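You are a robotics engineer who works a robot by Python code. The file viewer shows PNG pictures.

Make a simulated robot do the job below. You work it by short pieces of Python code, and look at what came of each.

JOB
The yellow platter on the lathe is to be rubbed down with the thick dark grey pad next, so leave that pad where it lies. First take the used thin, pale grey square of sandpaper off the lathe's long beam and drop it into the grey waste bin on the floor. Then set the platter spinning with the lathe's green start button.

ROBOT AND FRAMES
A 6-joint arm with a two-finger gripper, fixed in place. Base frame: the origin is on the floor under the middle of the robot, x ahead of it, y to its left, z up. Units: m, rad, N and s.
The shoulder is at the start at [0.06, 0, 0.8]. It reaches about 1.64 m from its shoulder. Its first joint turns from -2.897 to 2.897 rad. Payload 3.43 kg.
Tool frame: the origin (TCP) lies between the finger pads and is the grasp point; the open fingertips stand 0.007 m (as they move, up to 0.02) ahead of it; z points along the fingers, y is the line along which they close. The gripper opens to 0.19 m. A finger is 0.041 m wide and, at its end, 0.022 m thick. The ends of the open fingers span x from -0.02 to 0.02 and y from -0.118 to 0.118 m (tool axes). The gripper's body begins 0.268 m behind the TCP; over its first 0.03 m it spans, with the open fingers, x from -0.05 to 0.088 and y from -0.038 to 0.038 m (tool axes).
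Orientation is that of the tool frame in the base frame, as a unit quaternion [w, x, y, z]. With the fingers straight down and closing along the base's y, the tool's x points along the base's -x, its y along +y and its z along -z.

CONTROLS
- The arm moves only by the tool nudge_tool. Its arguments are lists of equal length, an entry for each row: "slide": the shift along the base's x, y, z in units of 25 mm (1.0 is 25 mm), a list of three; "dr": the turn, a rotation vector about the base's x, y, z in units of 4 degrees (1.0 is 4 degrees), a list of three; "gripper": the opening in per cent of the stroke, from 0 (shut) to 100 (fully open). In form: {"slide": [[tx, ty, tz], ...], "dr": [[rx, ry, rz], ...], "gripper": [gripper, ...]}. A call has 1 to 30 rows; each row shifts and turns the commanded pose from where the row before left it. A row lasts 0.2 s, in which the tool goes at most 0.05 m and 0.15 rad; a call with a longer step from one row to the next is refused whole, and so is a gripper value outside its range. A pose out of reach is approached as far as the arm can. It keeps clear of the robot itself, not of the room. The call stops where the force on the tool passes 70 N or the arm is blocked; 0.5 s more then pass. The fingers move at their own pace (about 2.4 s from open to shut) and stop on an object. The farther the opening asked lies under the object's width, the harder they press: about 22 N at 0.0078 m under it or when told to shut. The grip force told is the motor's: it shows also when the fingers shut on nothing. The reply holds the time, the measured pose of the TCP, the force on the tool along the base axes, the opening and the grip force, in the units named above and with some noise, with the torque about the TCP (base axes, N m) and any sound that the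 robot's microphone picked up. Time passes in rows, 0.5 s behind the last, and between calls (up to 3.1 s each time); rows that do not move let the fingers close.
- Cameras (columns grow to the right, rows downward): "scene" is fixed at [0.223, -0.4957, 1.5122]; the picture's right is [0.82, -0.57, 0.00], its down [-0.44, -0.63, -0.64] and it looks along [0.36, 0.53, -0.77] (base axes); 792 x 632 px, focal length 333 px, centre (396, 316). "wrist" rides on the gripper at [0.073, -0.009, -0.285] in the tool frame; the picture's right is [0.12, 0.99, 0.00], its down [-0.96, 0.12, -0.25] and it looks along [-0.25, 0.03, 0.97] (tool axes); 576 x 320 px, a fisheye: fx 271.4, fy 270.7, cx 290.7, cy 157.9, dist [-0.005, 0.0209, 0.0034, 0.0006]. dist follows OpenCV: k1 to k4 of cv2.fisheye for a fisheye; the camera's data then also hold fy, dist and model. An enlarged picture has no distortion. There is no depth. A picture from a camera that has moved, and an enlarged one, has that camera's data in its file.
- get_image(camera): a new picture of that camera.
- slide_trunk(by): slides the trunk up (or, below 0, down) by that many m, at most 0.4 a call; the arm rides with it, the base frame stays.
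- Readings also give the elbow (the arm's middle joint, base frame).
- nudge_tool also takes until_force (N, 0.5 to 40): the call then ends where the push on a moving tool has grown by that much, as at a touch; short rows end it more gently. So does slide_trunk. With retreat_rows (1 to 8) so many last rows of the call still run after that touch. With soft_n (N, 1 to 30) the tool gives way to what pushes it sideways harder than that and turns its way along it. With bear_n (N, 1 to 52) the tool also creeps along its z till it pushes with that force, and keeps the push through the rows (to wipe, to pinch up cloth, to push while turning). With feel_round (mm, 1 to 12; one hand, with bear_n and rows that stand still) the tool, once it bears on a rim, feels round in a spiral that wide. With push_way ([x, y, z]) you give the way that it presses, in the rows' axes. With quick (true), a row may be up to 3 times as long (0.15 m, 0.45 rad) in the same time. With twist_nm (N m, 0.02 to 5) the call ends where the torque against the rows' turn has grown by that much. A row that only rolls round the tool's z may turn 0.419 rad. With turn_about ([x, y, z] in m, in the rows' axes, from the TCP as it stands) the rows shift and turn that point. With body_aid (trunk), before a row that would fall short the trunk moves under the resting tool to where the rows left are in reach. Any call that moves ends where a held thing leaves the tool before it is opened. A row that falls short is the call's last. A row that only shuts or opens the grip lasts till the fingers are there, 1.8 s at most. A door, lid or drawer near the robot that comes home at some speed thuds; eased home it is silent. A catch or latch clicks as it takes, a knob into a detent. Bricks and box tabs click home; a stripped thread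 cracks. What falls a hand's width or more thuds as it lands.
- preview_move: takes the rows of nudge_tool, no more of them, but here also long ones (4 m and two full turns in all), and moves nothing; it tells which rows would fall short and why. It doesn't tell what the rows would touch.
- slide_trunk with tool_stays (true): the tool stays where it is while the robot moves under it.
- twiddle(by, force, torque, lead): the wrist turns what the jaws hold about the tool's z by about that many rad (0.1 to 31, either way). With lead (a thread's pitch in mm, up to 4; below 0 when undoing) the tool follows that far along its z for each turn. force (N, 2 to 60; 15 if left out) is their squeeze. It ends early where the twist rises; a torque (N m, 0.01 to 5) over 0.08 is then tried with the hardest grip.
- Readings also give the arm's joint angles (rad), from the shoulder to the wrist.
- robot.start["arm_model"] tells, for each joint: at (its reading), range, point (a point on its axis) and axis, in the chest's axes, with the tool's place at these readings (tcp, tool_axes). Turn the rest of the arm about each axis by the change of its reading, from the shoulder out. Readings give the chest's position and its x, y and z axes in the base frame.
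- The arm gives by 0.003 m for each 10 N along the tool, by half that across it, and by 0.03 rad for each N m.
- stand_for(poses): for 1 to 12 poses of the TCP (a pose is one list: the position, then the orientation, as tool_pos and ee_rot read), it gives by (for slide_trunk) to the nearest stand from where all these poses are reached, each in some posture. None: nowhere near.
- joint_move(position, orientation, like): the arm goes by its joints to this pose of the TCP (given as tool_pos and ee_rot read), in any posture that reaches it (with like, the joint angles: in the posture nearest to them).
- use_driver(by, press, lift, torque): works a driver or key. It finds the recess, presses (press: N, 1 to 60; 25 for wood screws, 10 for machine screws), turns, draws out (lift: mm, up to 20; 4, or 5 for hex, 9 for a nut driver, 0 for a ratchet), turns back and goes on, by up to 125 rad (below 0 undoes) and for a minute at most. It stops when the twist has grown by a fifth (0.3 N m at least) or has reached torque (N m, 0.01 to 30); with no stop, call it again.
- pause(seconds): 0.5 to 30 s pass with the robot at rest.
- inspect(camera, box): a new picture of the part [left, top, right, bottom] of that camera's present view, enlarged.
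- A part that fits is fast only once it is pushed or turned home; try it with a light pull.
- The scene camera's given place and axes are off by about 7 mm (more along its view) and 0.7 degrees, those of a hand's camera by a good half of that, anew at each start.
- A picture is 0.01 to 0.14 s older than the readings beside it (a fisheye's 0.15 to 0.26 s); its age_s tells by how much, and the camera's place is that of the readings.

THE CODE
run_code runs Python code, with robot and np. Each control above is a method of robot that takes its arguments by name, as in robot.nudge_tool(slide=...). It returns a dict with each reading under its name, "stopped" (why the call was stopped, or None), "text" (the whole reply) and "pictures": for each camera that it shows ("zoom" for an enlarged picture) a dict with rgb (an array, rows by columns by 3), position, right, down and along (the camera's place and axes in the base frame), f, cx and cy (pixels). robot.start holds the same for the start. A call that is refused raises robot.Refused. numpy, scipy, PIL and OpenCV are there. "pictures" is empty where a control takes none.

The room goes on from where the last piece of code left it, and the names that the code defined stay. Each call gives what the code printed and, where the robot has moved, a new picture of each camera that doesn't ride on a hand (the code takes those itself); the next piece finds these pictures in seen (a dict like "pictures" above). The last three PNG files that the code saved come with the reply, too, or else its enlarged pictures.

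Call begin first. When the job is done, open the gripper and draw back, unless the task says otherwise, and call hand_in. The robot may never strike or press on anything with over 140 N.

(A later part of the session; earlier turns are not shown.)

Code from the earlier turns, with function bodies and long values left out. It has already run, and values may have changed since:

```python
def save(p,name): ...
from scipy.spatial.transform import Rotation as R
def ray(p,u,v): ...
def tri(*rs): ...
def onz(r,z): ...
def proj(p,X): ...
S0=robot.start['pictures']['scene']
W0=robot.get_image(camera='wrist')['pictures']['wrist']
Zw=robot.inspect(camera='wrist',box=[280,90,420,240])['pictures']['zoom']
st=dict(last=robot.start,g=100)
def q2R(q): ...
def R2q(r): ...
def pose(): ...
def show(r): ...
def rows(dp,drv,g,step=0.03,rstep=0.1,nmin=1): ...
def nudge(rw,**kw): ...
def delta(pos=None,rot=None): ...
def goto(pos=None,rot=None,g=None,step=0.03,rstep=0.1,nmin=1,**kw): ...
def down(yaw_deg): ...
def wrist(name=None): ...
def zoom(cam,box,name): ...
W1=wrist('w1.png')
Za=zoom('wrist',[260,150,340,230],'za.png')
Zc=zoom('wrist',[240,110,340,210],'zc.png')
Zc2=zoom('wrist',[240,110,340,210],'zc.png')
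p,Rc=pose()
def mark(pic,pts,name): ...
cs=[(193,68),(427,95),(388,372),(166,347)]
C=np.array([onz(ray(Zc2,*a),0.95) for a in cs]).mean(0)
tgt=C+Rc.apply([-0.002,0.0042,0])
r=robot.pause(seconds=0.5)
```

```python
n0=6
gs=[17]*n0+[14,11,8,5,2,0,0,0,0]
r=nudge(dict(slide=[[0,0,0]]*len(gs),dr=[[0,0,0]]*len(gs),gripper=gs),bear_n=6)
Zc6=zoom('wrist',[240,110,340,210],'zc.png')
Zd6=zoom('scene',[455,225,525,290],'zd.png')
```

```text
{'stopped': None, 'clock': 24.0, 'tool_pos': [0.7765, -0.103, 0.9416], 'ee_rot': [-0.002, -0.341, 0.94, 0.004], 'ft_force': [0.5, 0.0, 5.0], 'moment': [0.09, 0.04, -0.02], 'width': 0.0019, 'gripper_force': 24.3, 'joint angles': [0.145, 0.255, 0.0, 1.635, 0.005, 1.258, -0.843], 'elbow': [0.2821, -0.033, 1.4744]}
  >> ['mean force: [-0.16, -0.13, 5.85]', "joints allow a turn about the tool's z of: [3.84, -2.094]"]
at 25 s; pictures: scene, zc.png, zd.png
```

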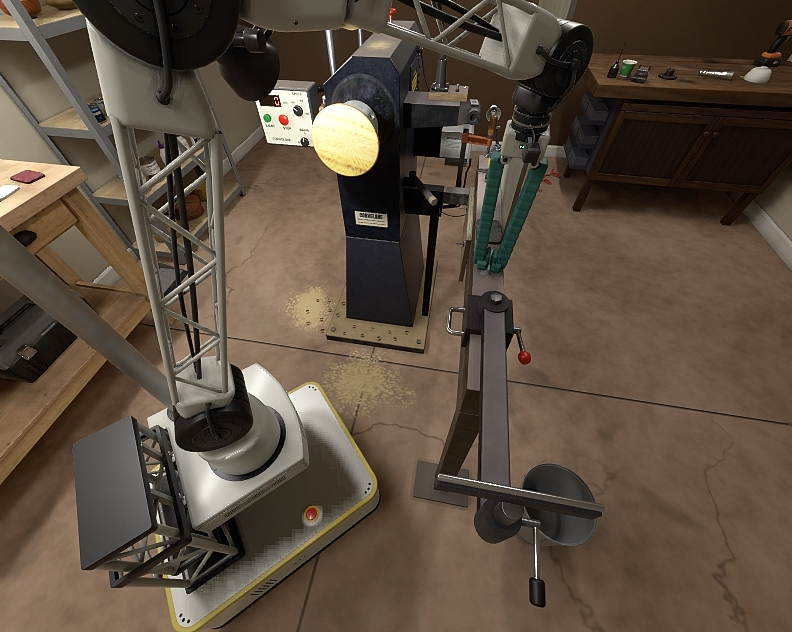

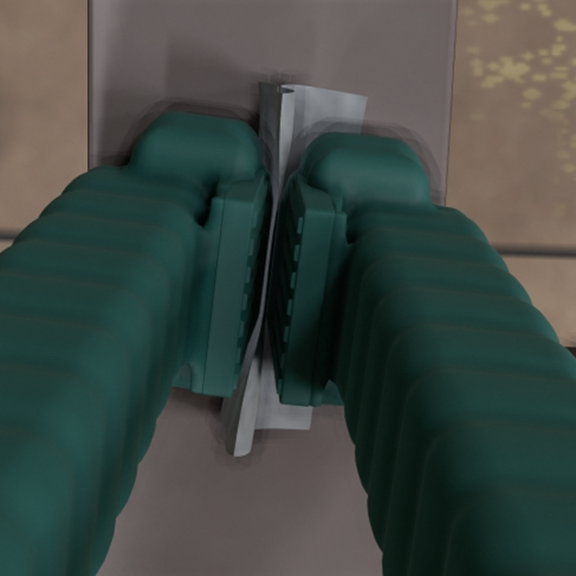

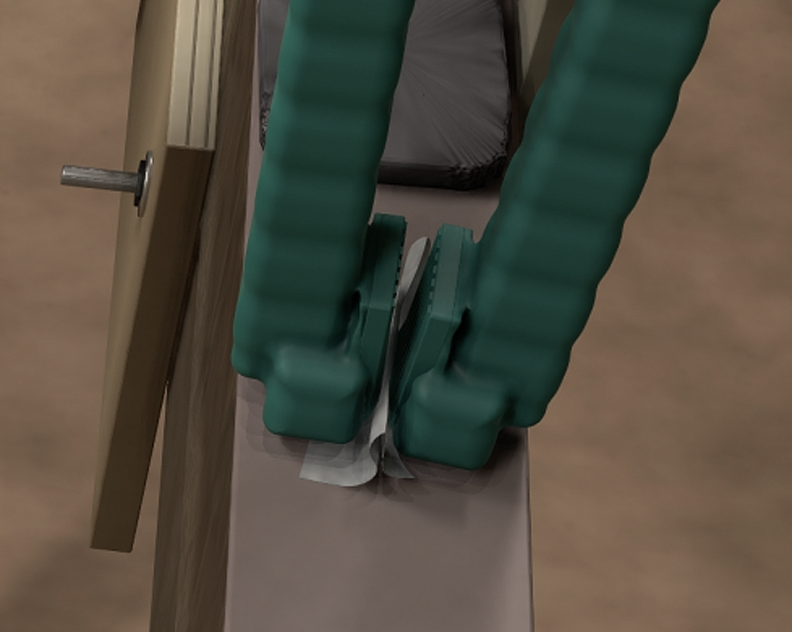

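```python
p,Rc=pose()
goto([p[0],p[1],0.975],None,g=0,step=0.005)
goto([p[0],p[1],1.10],down(40),g=0,step=0.015)
W3=wrist('w3.png')
Zd7=zoom('scene',[455,180,555,290],'zd.png')
Zc7=zoom('wrist',[240,110,340,210],'zc.png')
```

```text
{'stopped': None, 'clock': 29.8, 'tool_pos': [0.7743, -0.102, 0.972], 'ee_rot': [-0.001, -0.342, 0.94, 0.001], 'ft_force': [-0.8, 0.6, 0.7], 'moment': [-0.01, -0.07, 0.01], 'width': 0.001, 'gripper_force': 21.4, 'joint angles': [0.143, 0.243, 0.0, 1.592, 0.002, 1.311, -0.841], 'elbow': [0.2751, -0.0318, 1.4767]}
  >> ["joints allow a turn about the tool's z of: [3.84, -2.094]"]
{'stopped': None, 'clock': 32.0, 'tool_pos': [0.7774, -0.1039, 1.1006], 'ee_rot': [0.0, -0.342, 0.94, 0.002], 'ft_force': [0.2, -1.3, -0.6], 'moment': [0.02, 0.05, 0.02], 'width': 0.0025, 'gripper_force': 24.2, 'joint angles': [0.145, 0.237, 0.0, 1.349, 0.002, 1.557, -0.841], 'elbow': [0.2699, -0.0313, 1.474]}
  >> ["joints allow a turn about the tool's z of: [3.84, -2.094]"]
at 34 s; pictures: scene, w3.png, zd.png, zc.png
```

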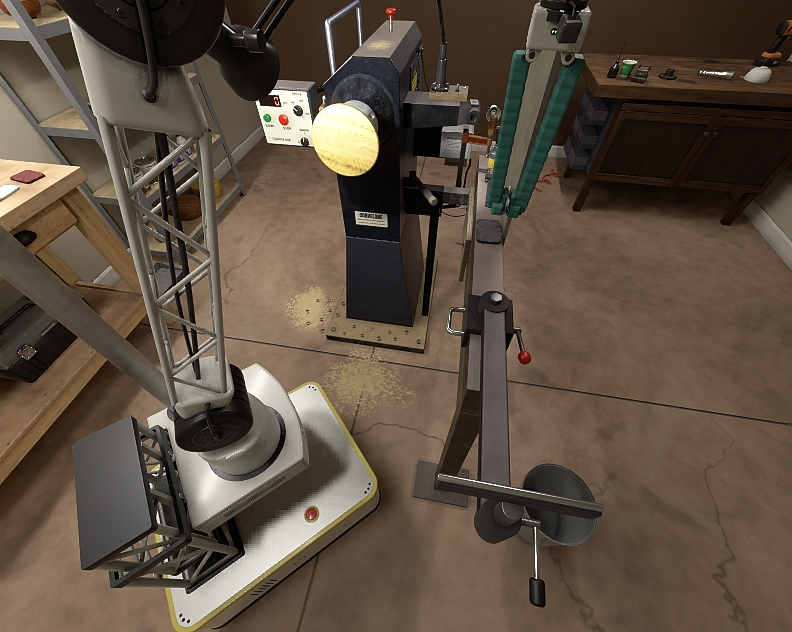

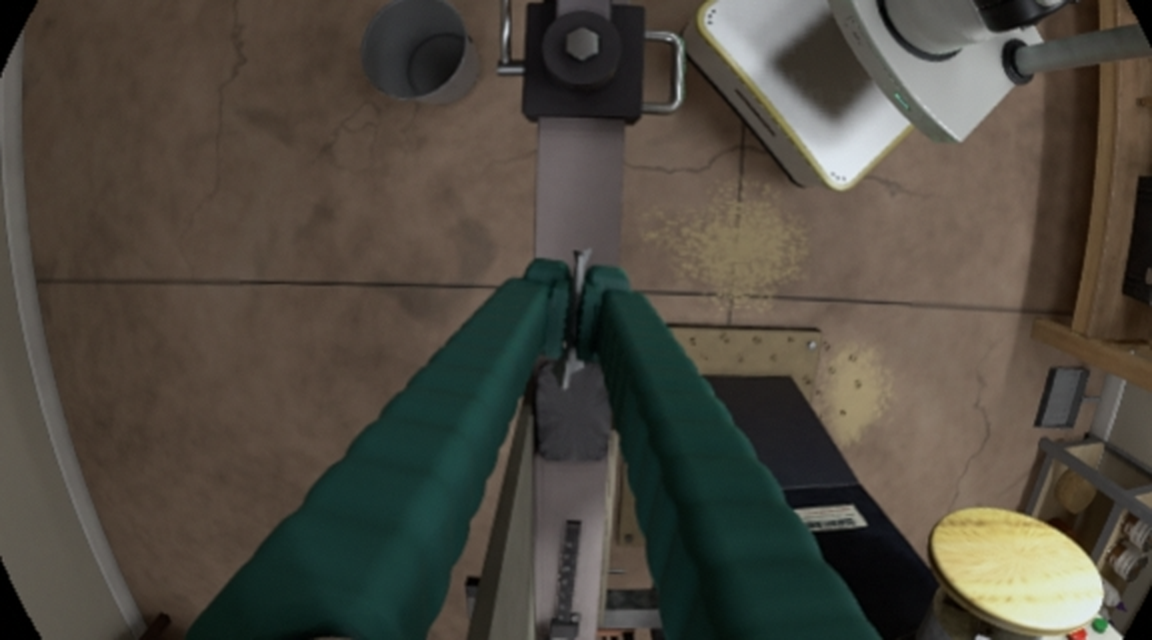

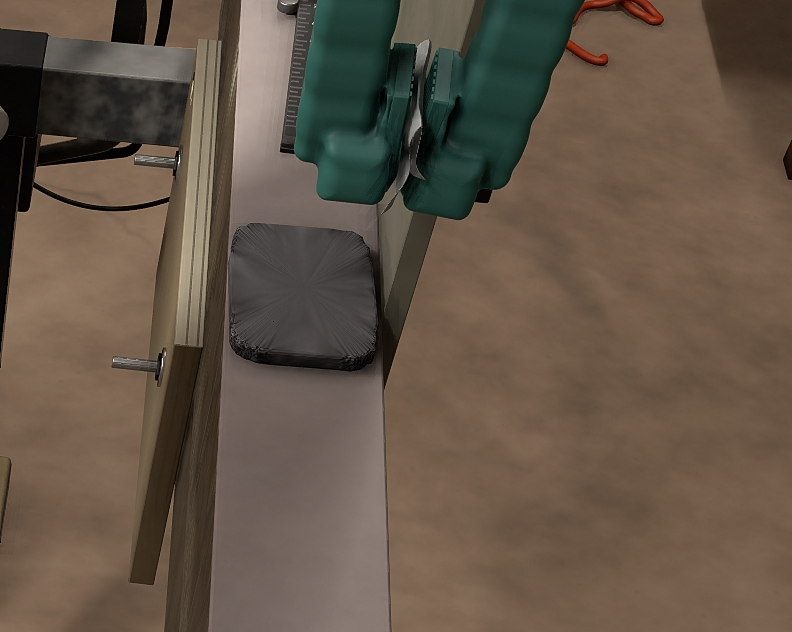

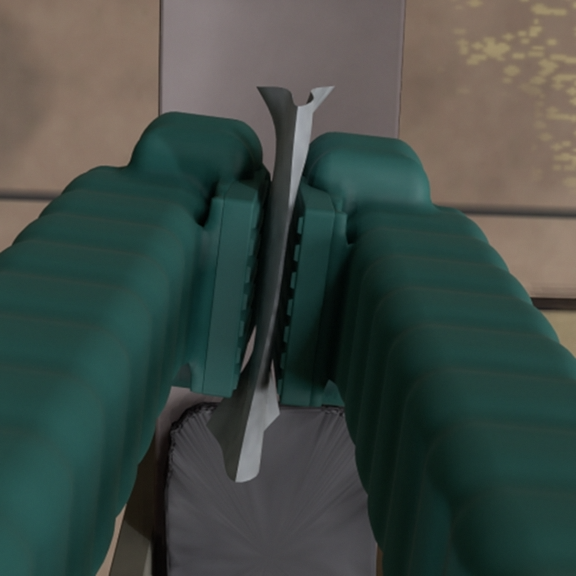

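```python
goto([0.78,-0.36,1.15],down(55),g=0,step=0.025)
W4=wrist('w4.png')
goto([0.78,-0.60,1.15],down(80),g=0,step=0.025)
W5=wrist('w5.png')
```

```text
{'stopped': None, 'clock': 39.5, 'tool_pos': [0.7802, -0.3622, 1.1504], 'ee_rot': [0.0, -0.46, 0.888, 0.001], 'ft_force': [0.5, -0.2, 0.8], 'moment': [0.02, -0.08, -0.01], 'width': 0.0008, 'gripper_force': 20.9, 'joint angles': [0.466, 0.382, 0.0, 1.031, 0.002, 1.73, -1.422], 'elbow': [0.3366, -0.1406, 1.4412]}
  >> ["joints allow a turn about the tool's z of: [4.363, -1.571]"]
{'stopped': None, 'clock': 42.8, 'tool_pos': [0.781, -0.5974, 1.1507], 'ee_rot': [0.002, -0.642, 0.766, -0.005], 'ft_force': [-2.7, -1.4, 0.0], 'moment': [0.0, -0.07, 0.0], 'width': 0.0008, 'gripper_force': 20.1, 'joint angles': [0.693, 0.668, 0.0, 0.508, 0.002, 1.953, -2.089], 'elbow': [0.4269, -0.3041, 1.328]}
  >> ["joints allow a turn about the tool's z of: [5.061, -0.873]"]
at 43 s; pictures: scene, w4.png, w5.png
```

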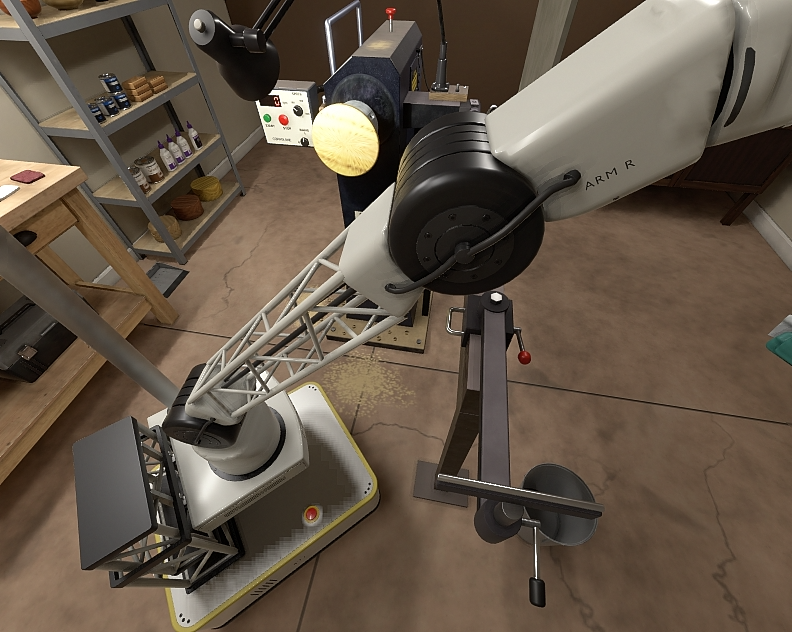

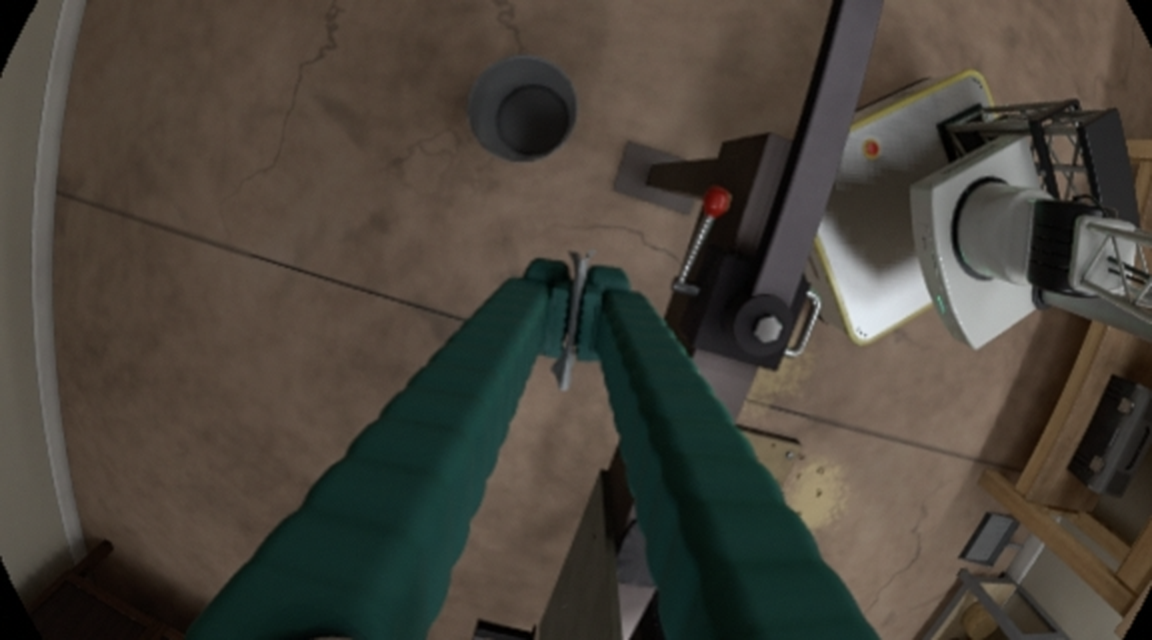

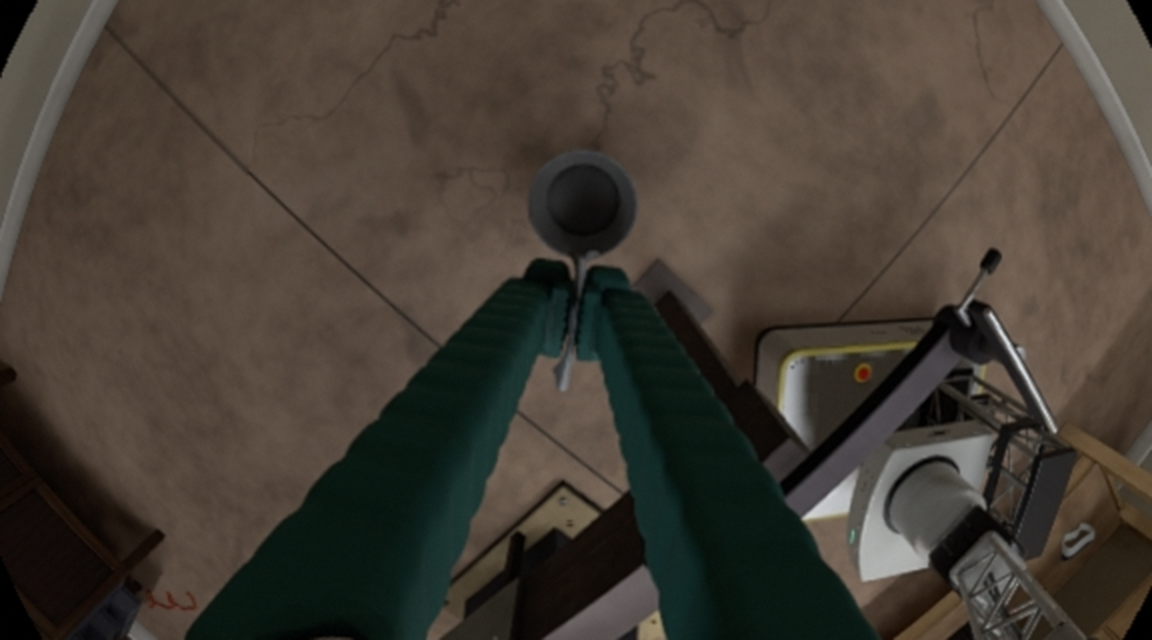

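```python
print('bin rim',tri(ray(W4,261.5,54),ray(W5,291.2,101.5),ray(W1,220,57.5),ray(W0,212,117)))
print('bin bottom',tri(ray(W4,266.5,60),ray(W5,291.5,100)), onz(ray(W5,291.5,100),0.005))
for z in (0.22,0.26,0.3):
    pts=np.array([onz(ray(W5,u/2,v/2),z) for u,v in[(529,203),(637,203),(583,150),(583,257)]]);print(z,pts.mean(0),np.linalg.norm(pts[0]-pts[1]))
print('rest right',tri(ray(S0,602,507),ray(W5,493,155)))
print('rest left',tri(ray(S0,437,478),ray(W5,527,215)))
print('handle',tri(ray(S0,537,592),ray(W5,495.5,130.5)))
print('bolt',tri(ray(W4,383.5,164),ray(W3,291,22),ray(W1,302.5,107.5),ray(W0,304,119)))
print('red',tri(ray(W4,358,101),ray(W1,270.5,62),ray(W0,251,101)))
am=robot.start['arm_model']
def fk(q,chest):
    pts=[np.array(x,float) for x in am['point']]+[np.array(am['tcp'])]
    ax=[np.array(x,float) for x in am['axis']]
    for i in range(7):
        if np.linalg.norm(ax[i])<0.5: continue
        Rr=R.from_rotvec(ax[i]/np.linalg.norm(ax[i])*(q[i]-am['at'][i]))
        for j in range(i+1,8): pts[j]=pts[i]+Rr.apply(pts[j]-pts[i])
        for j in range(i+1,7): ax[j]=Rr.apply(ax[j])
    return np.array(pts)+np.array(chest)
print(fk(st['last']['joint angles'],st['last']['chest position']), st['last']['trunk travel left (down, up)'])
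from scipy.optimize import least_squares
def ikdown(pos,chest):
    q0=np.array(st['last']['joint angles'])
    def f(x):
        q=q0.copy();q[[0,1,3,5]]=x;P=fk(q,chest)
        return np.r_[P[7]-pos,(P[7]-P[5])[:2]]
    x=least_squares(f,q0[[0,1,3,5]]).x;q=q0.copy();q[[0,1,3,5]]=x
    return q,fk(q,chest)
for z in (0.8,0.6,0.5,0.4):
    q,Pp=ikdown([0.775,-0.635,z],st['last']['chest position']);print(z,q,Pp[[3,4,5]])
```

```text
bin rim (array([ 0.778 , -0.6289,  0.2296]), [0.0027, 0.0067, 0.0058, 0.012])
bin bottom (array([ 0.78  , -0.6257,  0.0213]), [0.0032, 0.0032]) [ 0.7833 -0.6249  0.005 ]
0.22 [ 0.7824 -0.6245  0.22  ] 0.2413459407372996
0.26 [ 0.7821 -0.6259  0.26  ] 0.2334114970539824
0.3 [ 0.7819 -0.6274  0.3   ] 0.2254770533706653
rest right (array([ 0.4552, -0.5678,  1.0871]), [0.0018, 0.0018])
rest left (array([ 0.3231, -0.4379,  1.0811]), [0.0016, 0.0016])
handle (array([ 0.364 , -0.5924,  0.9882]), [0.0004, 0.0004])
bolt (array([ 0.6553, -0.2328,  0.9754]), [0.0012, 0.0009, 0.0016, 0.0019])
red (array([ 0.6368, -0.3496,  0.9124]), [0.0019, 0.0028, 0.0038])
[[ 0.0613 -0.0004  0.5848]
 [ 0.0613 -0.0004  0.7992]
 [ 0.1624 -0.0843  0.9659]
 [ 0.4272 -0.3042  1.3253]
 [ 0.5296 -0.3893  1.4322]
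 [ 0.777  -0.5947  1.5663]
 [ 0.7778 -0.5951  1.4963]
 [ 0.7815 -0.5973  1.1513]] [-0.175, 0.065]
0.8 [ 0.7278  0.632   0.      1.2808  0.002   1.2286 -2.089 ] [[ 0.4021 -0.304   1.342 ]
 [ 0.5293 -0.4174  1.3318]
 [ 0.7744 -0.6357  1.215 ]]
0.6 [ 0.7277  0.7495  0.      1.4658  0.002   0.9261 -2.089 ] [[ 0.4473 -0.3441  1.2848]
 [ 0.5665 -0.4504  1.2242]
 [ 0.7745 -0.6356  1.015 ]]
0.5 [ 0.7276  0.8336  0.      1.5126  0.002   0.7952 -2.089 ] [[ 0.4764 -0.37    1.2397]
 [ 0.5887 -0.4701  1.1588]
 [ 0.7745 -0.6355  0.915 ]]
0.4 [ 0.7275  0.9309  0.      1.5311  0.002   0.6795 -2.089 ] [[ 0.5064 -0.3967  1.1836]
 [ 0.611  -0.4899  1.0859]
 [ 0.7746 -0.6355  0.815 ]]
at 43 s; pictures: none, as the robot has not moved
```

```python
r=robot.slide_trunk(by=0.05);st['last']=r;show(r)
goto([0.785,-0.622,0.85],down(80),g=0,step=0.03)
goto([0.785,-0.622,0.60],down(80),g=0,step=0.025)
W6=wrist('w6.png');print(st['last']['chest position'])
```

```text
{'stopped': None, 'clock': 47.7, 'tool_pos': [0.7797, -0.597, 1.1982], 'ee_rot': [0.0, -0.643, 0.766, -0.003], 'ft_force': [0.0, 1.1, 0.7], 'moment': [-0.05, -0.04, 0.05], 'width': 0.0012, 'gripper_force': 23.1, 'joint angles': [0.693, 0.675, 0.0, 0.497, 0.0, 1.963, -2.089], 'elbow': [0.4284, -0.3059, 1.3723]}
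{'stopped': None, 'clock': 50.6, 'tool_pos': [0.7824, -0.6232, 0.8524], 'ee_rot': [0.001, -0.643, 0.766, 0.002], 'ft_force': [0.2, 0.7, -0.6], 'moment': [-0.02, -0.06, 0.01], 'width': 0.0, 'gripper_force': 15.6, 'joint angles': [0.712, 0.63, 0.0, 1.281, 0.002, 1.234, -2.11], 'elbow': [0.4065, -0.2979, 1.3935]}
  >> ["joints allow a turn about the tool's z of: [5.061, -0.873]"]
{'stopped': None, 'clock': 53.3, 'tool_pos': [0.7883, -0.6242, 0.6005], 'ee_rot': [0.001, -0.643, 0.766, -0.001], 'ft_force': [-1.0, -0.6, -2.6], 'moment': [-0.02, -0.09, 0.01], 'width': 0.0012, 'gripper_force': 21.4, 'joint angles': [0.709, 0.792, 0.0, 1.487, 0.003, 0.86, -2.107], 'elbow': [0.468, -0.3524, 1.312]}
  >> ["joints allow a turn about the tool's z of: [5.061, -0.873]"]
[-0.0001, -0.0, 0.849]
at 54 s; pictures: scene, w6.png
```

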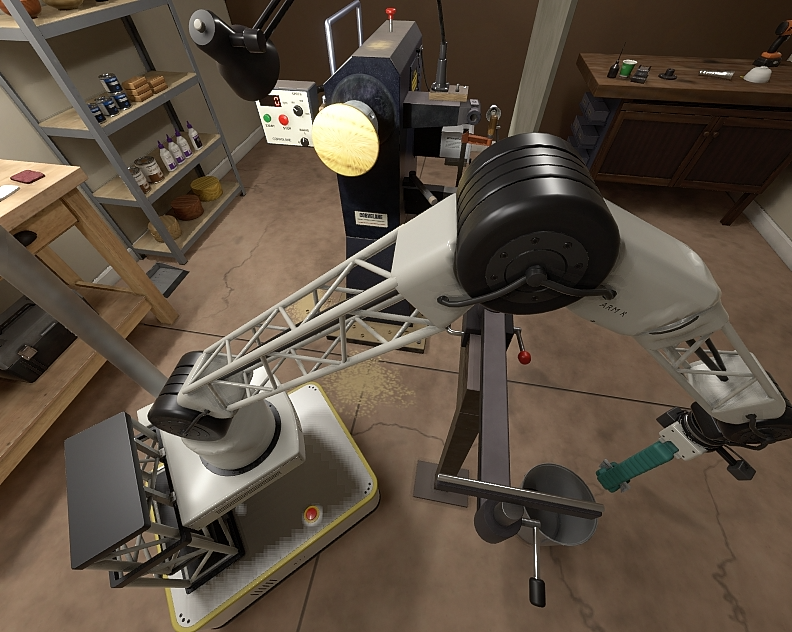

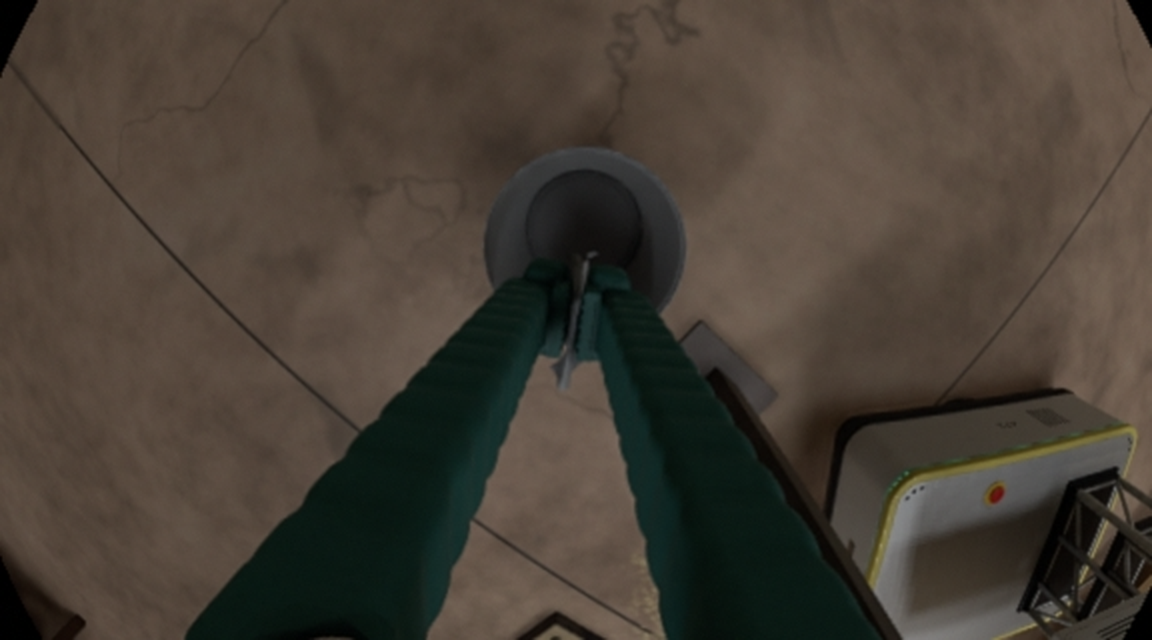

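```python
C=np.mean([onz(ray(W6,u/2,v/2),0.262) for u,v in[(484,246),(686,246)]],0);print(C)
q,Pp=ikdown([C[0],C[1],0.38],st['last']['chest position']);print(q,Pp[[3,4,5]])
goto([0.783,-0.626,0.385],down(80),g=0,step=0.015)
W7=wrist('w7.png')
Ze=zoom('scene',[440,380,720,620],'ze.png')
```

```text
[ 0.7854 -0.6228  0.262 ]
[ 0.7103  1.0064  0.      1.5243  0.003   0.6107 -2.107 ] [[ 0.5325 -0.4064  1.1874]
 [ 0.6333 -0.4931  1.0803]
 [ 0.7849 -0.6234  0.795 ]]
{'stopped': None, 'clock': 60.2, 'tool_pos': [0.7832, -0.6216, 0.3857], 'ee_rot': [0.001, -0.643, 0.766, -0.001], 'ft_force': [-0.4, 0.2, 0.9], 'moment': [0.04, 0.0, 0.02], 'width': 0.0032, 'gripper_force': 26.6, 'joint angles': [0.712, 0.995, 0.0, 1.538, 0.003, 0.606, -2.112], 'elbow': [0.5292, -0.4079, 1.1922]}
  >> ["joints allow a turn about the tool's z of: [5.061, -0.873]"]
at 61 s; pictures: scene, w7.png, ze.png
```

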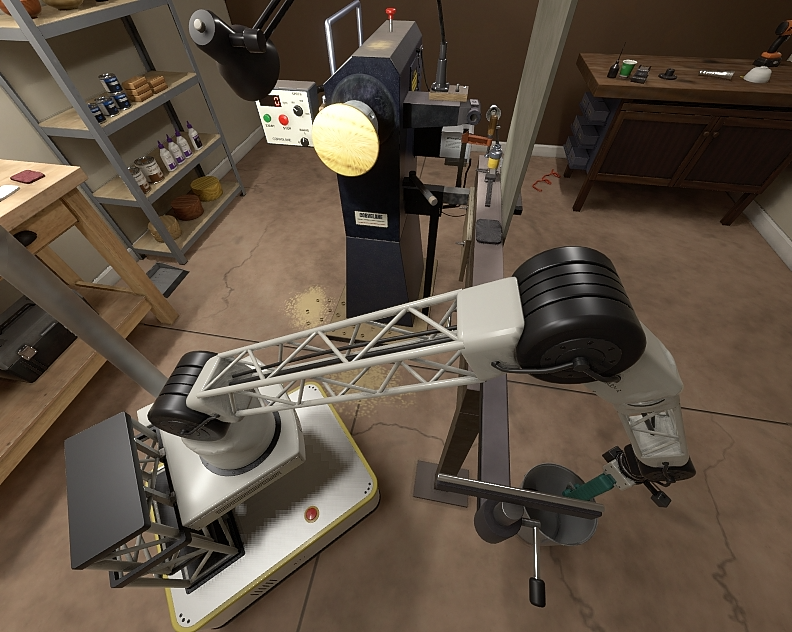

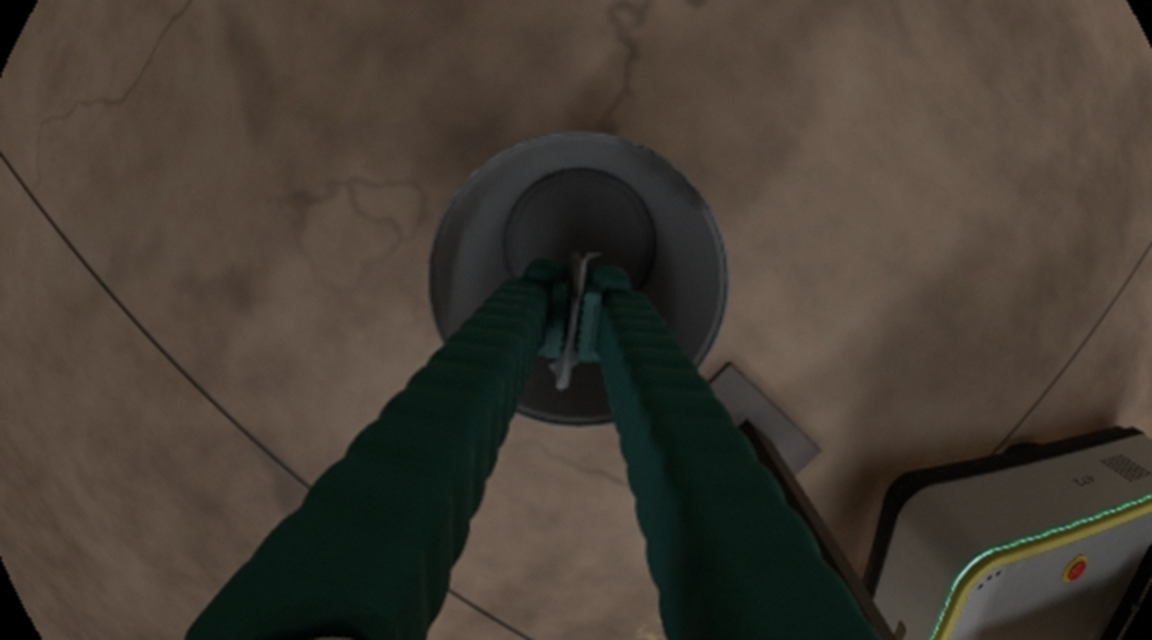

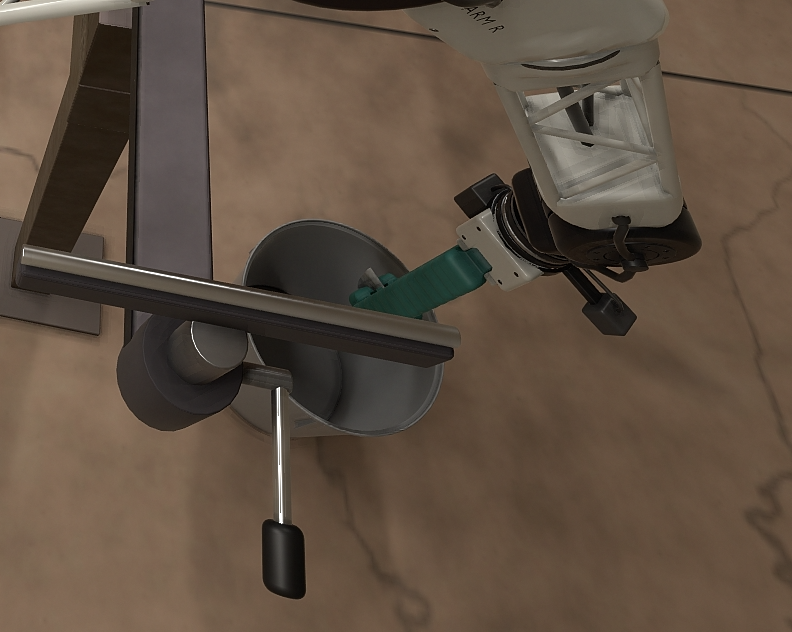

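```python
gs=[5,10,15,20,30,40,50,50,50,50]
r=nudge(dict(slide=[[0,0,0]]*len(gs),dr=[[0,0,0]]*len(gs),gripper=gs))
r=robot.pause(seconds=1.0);st['last']=r;show(r)
W8=wrist('w8.png')
Zf=zoom('wrist',[210,55,370,215],'zf.png')
```

```text
{'stopped': None, 'clock': 68.0, 'tool_pos': [0.7824, -0.6226, 0.3865], 'ee_rot': [-0.003, -0.642, 0.766, -0.002], 'ft_force': [0.7, -0.7, 0.2], 'moment': [0.02, 0.02, -0.01], 'width': 0.0955, 'gripper_force': 0.1, 'joint angles': [0.709, 0.997, 0.0, 1.536, -0.01, 0.606, -2.096], 'elbow': [0.5315, -0.4046, 1.1927]}
  >> ['mean force: [-0.1, -0.1, 0.15]', "joints allow a turn about the tool's z of: [5.061, -0.873]"]
{'stopped': None, 'clock': 69.0, 'tool_pos': [0.7824, -0.6226, 0.3865], 'ee_rot': [-0.003, -0.642, 0.766, -0.002], 'ft_force': [0.7, -0.2, -1.1], 'moment': [0.06, -0.01, 0.0], 'width': 0.0955, 'gripper_force': 0.1, 'joint angles': [0.709, 0.997, 0.0, 1.536, -0.01, 0.606, -2.096], 'elbow': [0.5315, -0.4046, 1.1927]}
  >> ['mean force: [0.01, 0.01, 0.26]']
at 69 s; pictures: scene, w8.png, zf.png
```

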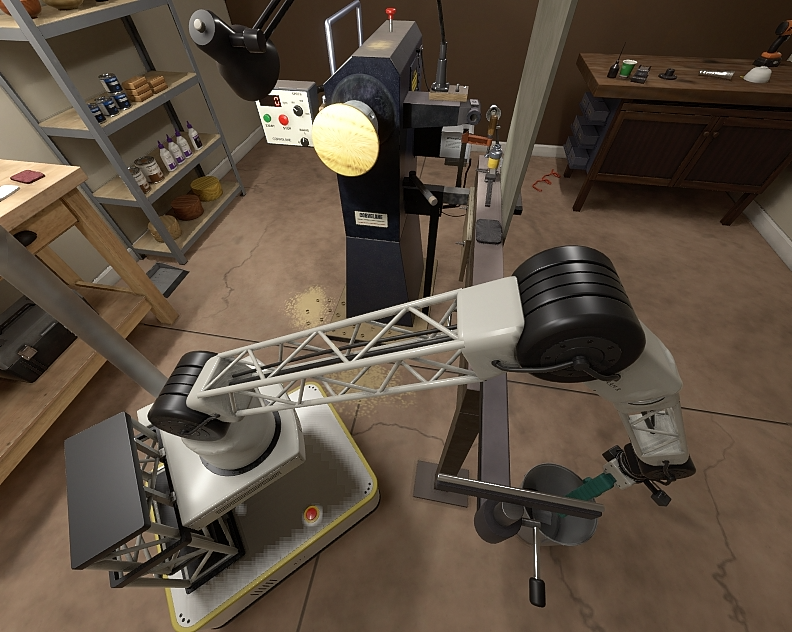

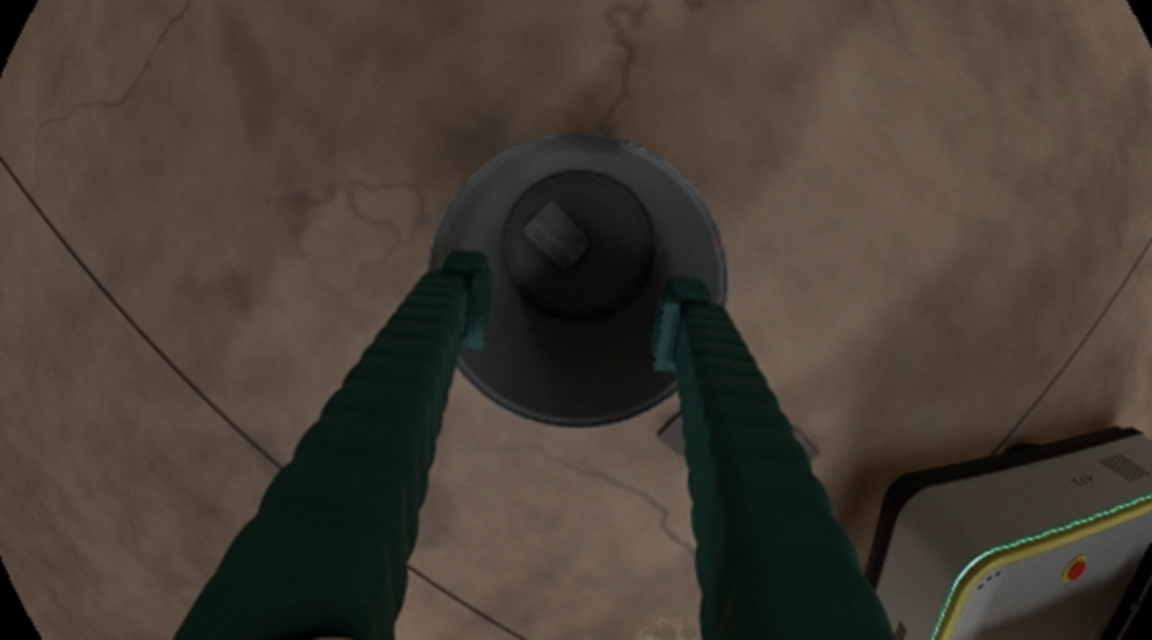

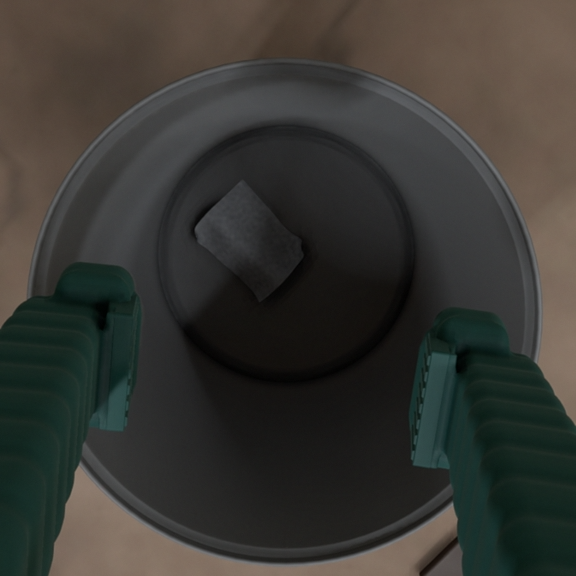

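```python
goto([0.783,-0.624,0.80],down(80),g=50,step=0.03)
goto([0.78,-0.60,1.20],down(80),g=50,step=0.035)
goto([0.68,-0.25,1.23],down(40),g=50,step=0.035)
W9=wrist('w9.png')
Zp=zoom('scene',[150,0,420,215],'zp.png')
```

```text
{'stopped': None, 'clock': 72.3, 'tool_pos': [0.7819, -0.6241, 0.7938], 'ee_rot': [0.002, -0.643, 0.766, 0.0], 'ft_force': [0.2, 0.0, -0.4], 'moment': [0.0, 0.01, 0.01], 'width': 0.0955, 'gripper_force': 0.0, 'joint angles': [0.714, 0.654, 0.0, 1.349, 0.002, 1.136, -2.11], 'elbow': [0.4173, -0.3047, 1.3836]}
  >> ["joints allow a turn about the tool's z of: [5.061, -0.873]"]
{'stopped': None, 'clock': 75.2, 'tool_pos': [0.7787, -0.5995, 1.2029], 'ee_rot': [0.002, -0.643, 0.766, -0.001], 'ft_force': [-0.1, 0.2, 0.7], 'moment': [-0.05, -0.07, 0.03], 'width': 0.0955, 'gripper_force': 0.1, 'joint angles': [0.696, 0.691, 0.0, 0.457, 0.002, 1.99, -2.093], 'elbow': [0.4319, -0.3119, 1.3635]}
  >> ["joints allow a turn about the tool's z of: [5.061, -0.873]"]
{'stopped': None, 'clock': 77.9, 'tool_pos': [0.6818, -0.2501, 1.23], 'ee_rot': [-0.001, -0.342, 0.94, 0.0], 'ft_force': [0.0, 0.4, 0.6], 'moment': [0.01, 0.03, 0.02], 'width': 0.0955, 'gripper_force': 0.1, 'joint angles': [0.38, 0.169, 0.0, 1.283, -0.002, 1.689, -1.079], 'elbow': [0.2149, -0.0634, 1.5407]}
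  >> ["joints allow a turn about the tool's z of: [4.014, -1.92]"]
at 78 s; pictures: scene, w9.png, zp.png
```

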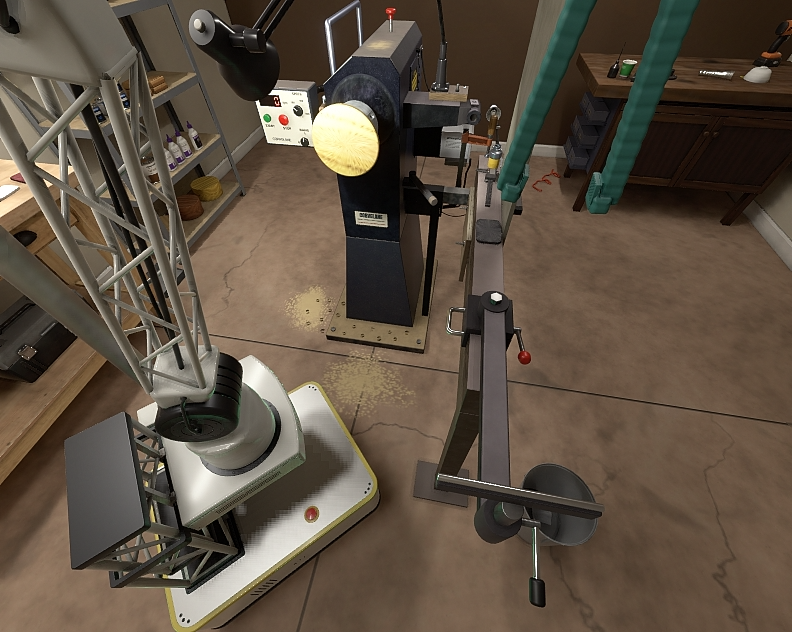

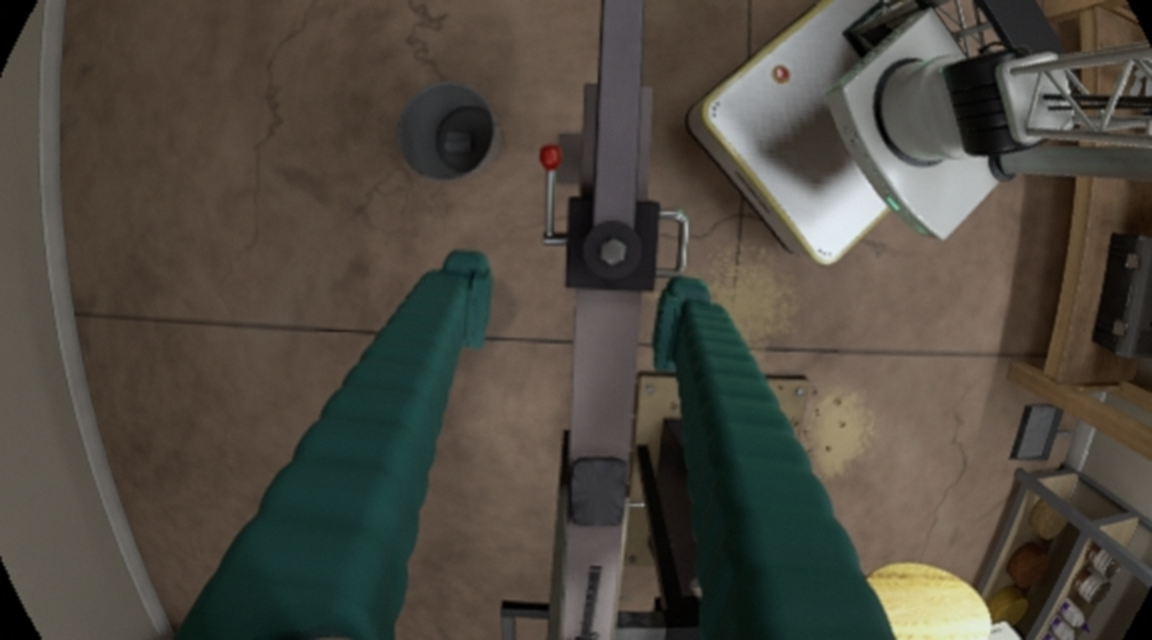

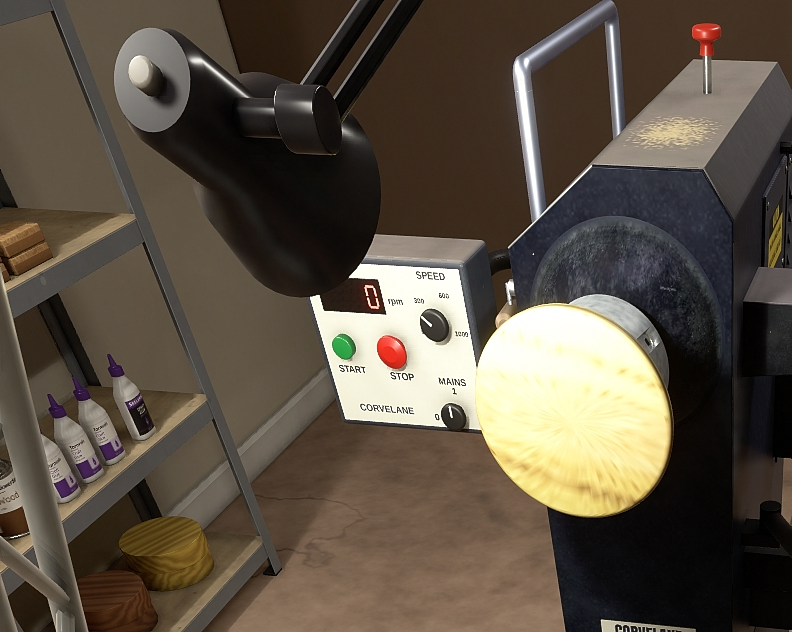

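```python
print('green',tri(ray(Zp,343,347),ray(W3,550,313),ray(W1,528.5,317.5)))
print('red',tri(ray(Zp,391,352),ray(W3,538.5,317.5),ray(W1,516,318.5)))
rot=R.from_euler('z',20,degrees=True)*R.from_euler('x',50,degrees=True)*down(0)
dp,dr=delta([0.62,-0.17,1.25],rot)
rw=rows(dp,dr,50,0.03,0.08)
print(robot.preview_move(**rw)['text'])
```

```text
green (array([0.5478, 0.7173, 1.0868]), [0.0062, 0.0266, 0.0272])
red (array([0.5858, 0.67  , 1.086 ]), [0.0073, 0.0245, 0.0245])
would fall short: row 7, 8, 9, 10, 11, 12 (row 7: joint 5 at its end (1 is at the shoulder); short by 0.007 m and 0.07 rad; no clear posture reaches the last pose from here; it does with the tool turned by [-0.14, -0.175, -0.14] rad about the base axes; with body_aid the robot looks for a place from which the rows are in reach)
at 78 s; pictures: scene
```

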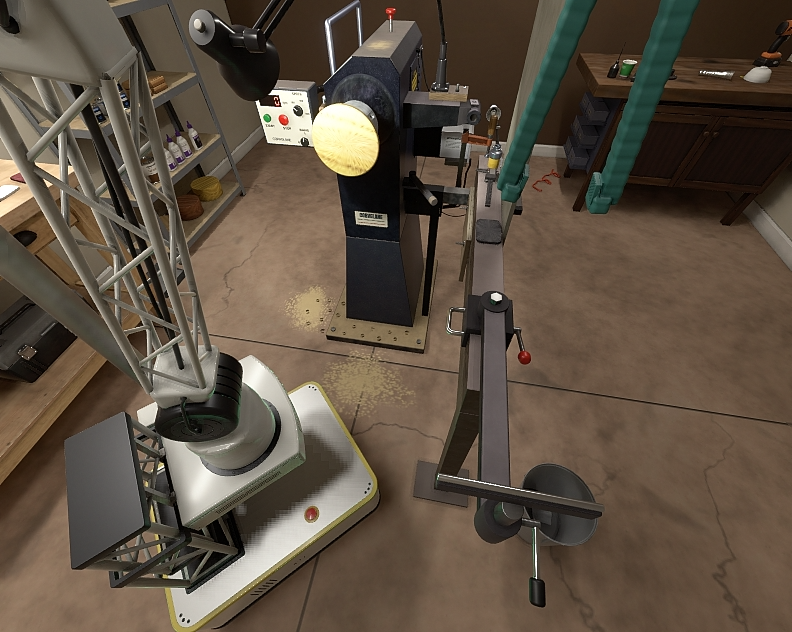

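```python
TA=np.array(am['tool_axes']).T
def fk2(q,chest):
    pts=[np.array(x,float) for x in am['point']]+[np.array(am['tcp'])]
    ax=[np.array(x,float) for x in am['axis']];Rt=R.from_matrix(TA)
    for i in range(7):
        if np.linalg.norm(ax[i])<0.5: continue
        Rr=R.from_rotvec(ax[i]/np.linalg.norm(ax[i])*(q[i]-am['at'][i]))
        for j in range(i+1,8): pts[j]=pts[i]+Rr.apply(pts[j]-pts[i])
        for j in range(i+1,7): ax[j]=Rr.apply(ax[j])
        Rt=Rr*Rt
    return np.array(pts)+np.array(chest),Rt
def ik(pos,rot,q0=None,chest=None):
    q0=np.array(st['last']['joint angles'] if q0 is None else q0,float);chest=st['last']['chest position'] if chest is None else chest
    idx=[0,1,3,4,5,6]
    def f(x):
        q=q0.copy();q[idx]=x;P,Rt=fk2(q,chest)
        return np.r_[P[7]-pos,0.3*(Rt*rot.inv()).as_rotvec()]
    s=least_squares(f,q0[idx]);q=q0.copy();q[idx]=s.x
    return q,fk2(q,chest)[0],np.linalg.norm(s.fun)
def aim(az,tilt,roll=0):
    return R.from_euler('z',az,degrees=True)*R.from_euler('y',-tilt,degrees=True)*down(0)*R.from_euler('z',roll,degrees=True)
P_,Rt=fk2(st['last']['joint angles'],st['last']['chest position']);print(P_[7],R2q(Rt))
for pos,az,t in [([0.62,-0.1,1.25],60,50),([0.6,-0.05,1.25],65,55),([0.55,-0.05,1.25],65,60),([0.6,0,1.2],70,60)]:
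    q,Pp,e=ik(pos,aim(az,t));print(pos,az,t,q,e,'\n elbow',Pp[3],'wrist',Pp[5])
```

```text
[ 0.6812 -0.2488  1.2315] [-0.0005216740221065308, -0.34235397636643333, 0.9395704449759316, -0.0009282510631794975]
[0.62, -0.1, 1.25] 60 50 [ 0.7525 -0.0158  0.      1.7581  0.8443  1.6322 -1.8493] 1.4390330795833298e-11 
 elbow [ 0.0865 -0.0247  1.5573] wrist [ 0.461  -0.3753  1.5167]
[0.6, -0.05, 1.25] 65 55 [ 0.7349 -0.0327  0.      1.8322  0.9064  1.6755 -1.9304] 1.102626314354068e-10 
 elbow [ 0.0781 -0.0162  1.5578] wrist [ 0.4562 -0.3581  1.4879]
[0.55, -0.05, 1.25] 65 60 [ 0.8382 -0.0658  0.      1.9263  0.9451  1.7534 -2.0288] 1.5084869761335693e-08 
 elbow [ 0.0606 -0.0005  1.5582] wrist [ 0.398  -0.3757  1.4574]
[0.6, 0, 1.2] 70 60 [ 0.6808 -0.0046  0.      1.9625  0.9632  1.6431 -2.0703] 5.279432290832735e-09 
 elbow [ 0.0944 -0.0277  1.5568] wrist [ 0.477  -0.3378  1.4074]
at 78 s; pictures: none, as the robot has not moved
```

```python
dp,dr=delta([0.62,-0.11,1.25],aim(60,50))
rw=rows(dp,dr,50,0.03,0.07)
t=robot.preview_move(**rw)['text'];print(t)
if 'fall short: row' not in t:
    nudge(rw)
    WA=wrist('wa.png')
```

```text
every row is in reach
{'stopped': None, 'clock': 81.2, 'tool_pos': [0.6172, -0.1092, 1.2501], 'ee_rot': [0.367, -0.453, 0.784, 0.213], 'ft_force': [0.7, 1.1, 0.1], 'moment': [-0.01, -0.02, -0.02], 'width': 0.0955, 'gripper_force': 0.1, 'joint angles': [0.77, -0.007, 0.0, 1.751, 0.845, 1.648, -1.862], 'elbow': [0.0899, -0.0318, 1.555]}
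  >> ["joints allow a turn about the tool's z of: [4.887, -1.047]"]
at 81 s; pictures: scene, wa.png
```

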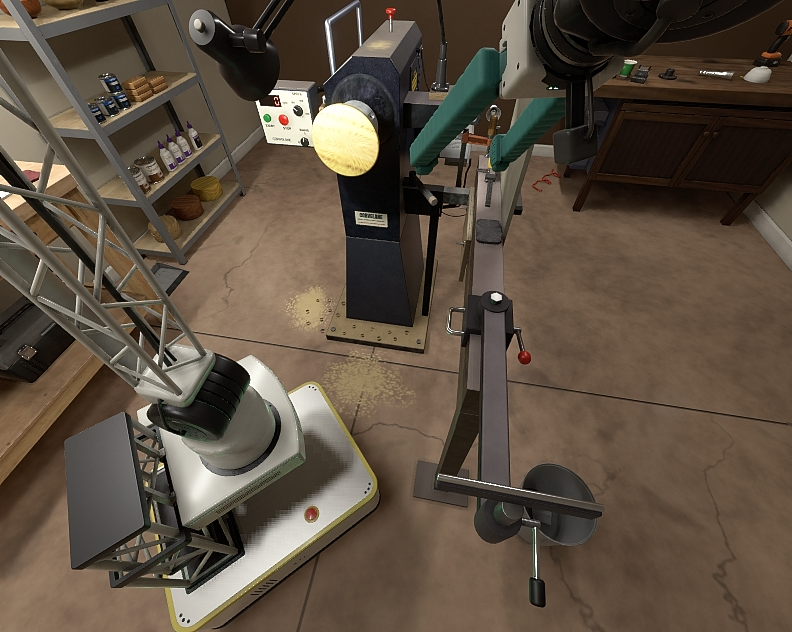

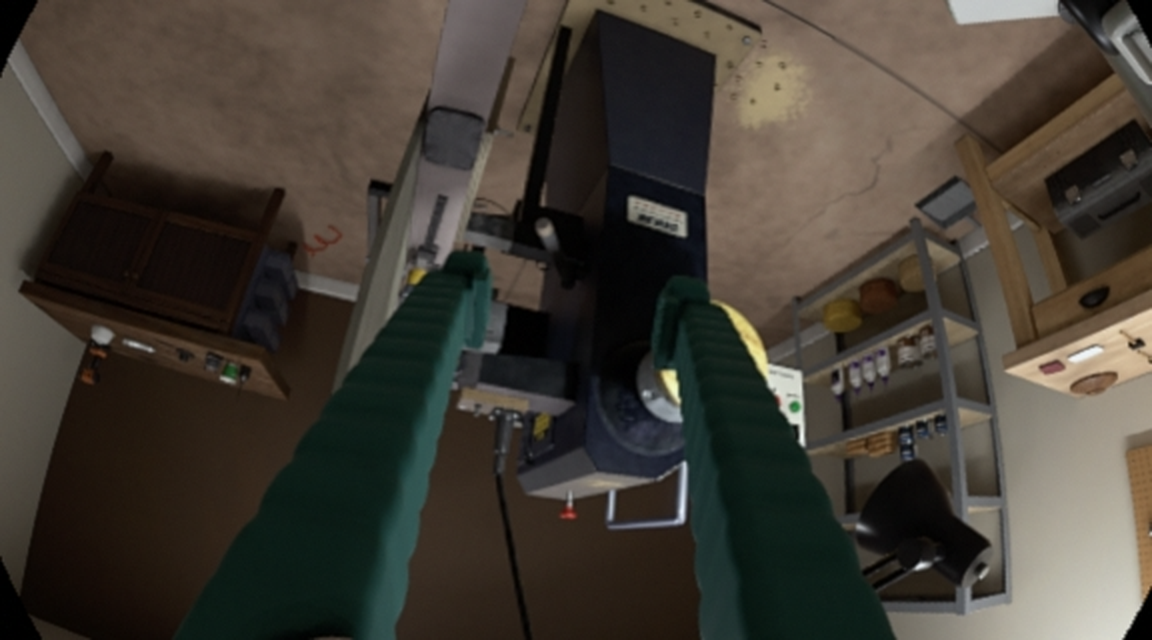

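```python
ZA1=zoom('wrist',[415,215,515,315],'za1.png')
ZA2=zoom('wrist',[350,160,430,240],'za2.png')
print('lamp switch',tri(ray(Zp,145,75),ray(WA,491,285.5)))
print('lamp hinge',tri(ray(Zp,320,120),ray(WA,460,276.5)))
print('shade centre',tri(ray(Zp,290,190),ray(WA,454,254)))
print('green',tri(ray(Zp,343,347),ray(WA,397.5,203.5),ray(W3,550,313),ray(W1,528.5,317.5)))
print('green wrist only',tri(ray(WA,397.5,203.5),ray(W3,550,313),ray(W1,528.5,317.5)))
print('pin',tri(ray(Zp,707,30),ray(WA,284.5,258)))
goto(None,None,g=0,nmin=8)
WB=wrist('wb.png')
```

```text
lamp switch (array([0.3493, 0.2047, 1.4018]), [0.0061, 0.0061])
lamp hinge (array([0.4178, 0.1599, 1.3814]), [0.0082, 0.0082])
shade centre (array([0.4156, 0.2464, 1.3341]), [0.0089, 0.0089])
green (array([0.551 , 0.7181, 1.082 ]), [0.0087, 0.0159, 0.0211, 0.0324])
green wrist only (array([0.5489, 0.7356, 1.0727]), [0.0155, 0.0183, 0.0337])
pin (array([1.0755, 0.7769, 1.2947]), [0.0117, 0.0117])
{'stopped': None, 'clock': 84.3, 'tool_pos': [0.6176, -0.1097, 1.2504], 'ee_rot': [0.366, -0.454, 0.784, 0.214], 'ft_force': [0.4, 0.4, 0.8], 'moment': [0.02, -0.01, 0.01], 'width': 0.0, 'gripper_force': 21.1, 'joint angles': [0.768, -0.005, 0.0, 1.745, 0.841, 1.649, -1.857], 'elbow': [0.0901, -0.0343, 1.5584]}
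  >> ['mean force: [-0.05, -0.07, 0.11]', "joints allow a turn about the tool's z of: [4.887, -1.047]"]
at 84 s; pictures: scene, za1.png, za2.png, wb.png
```

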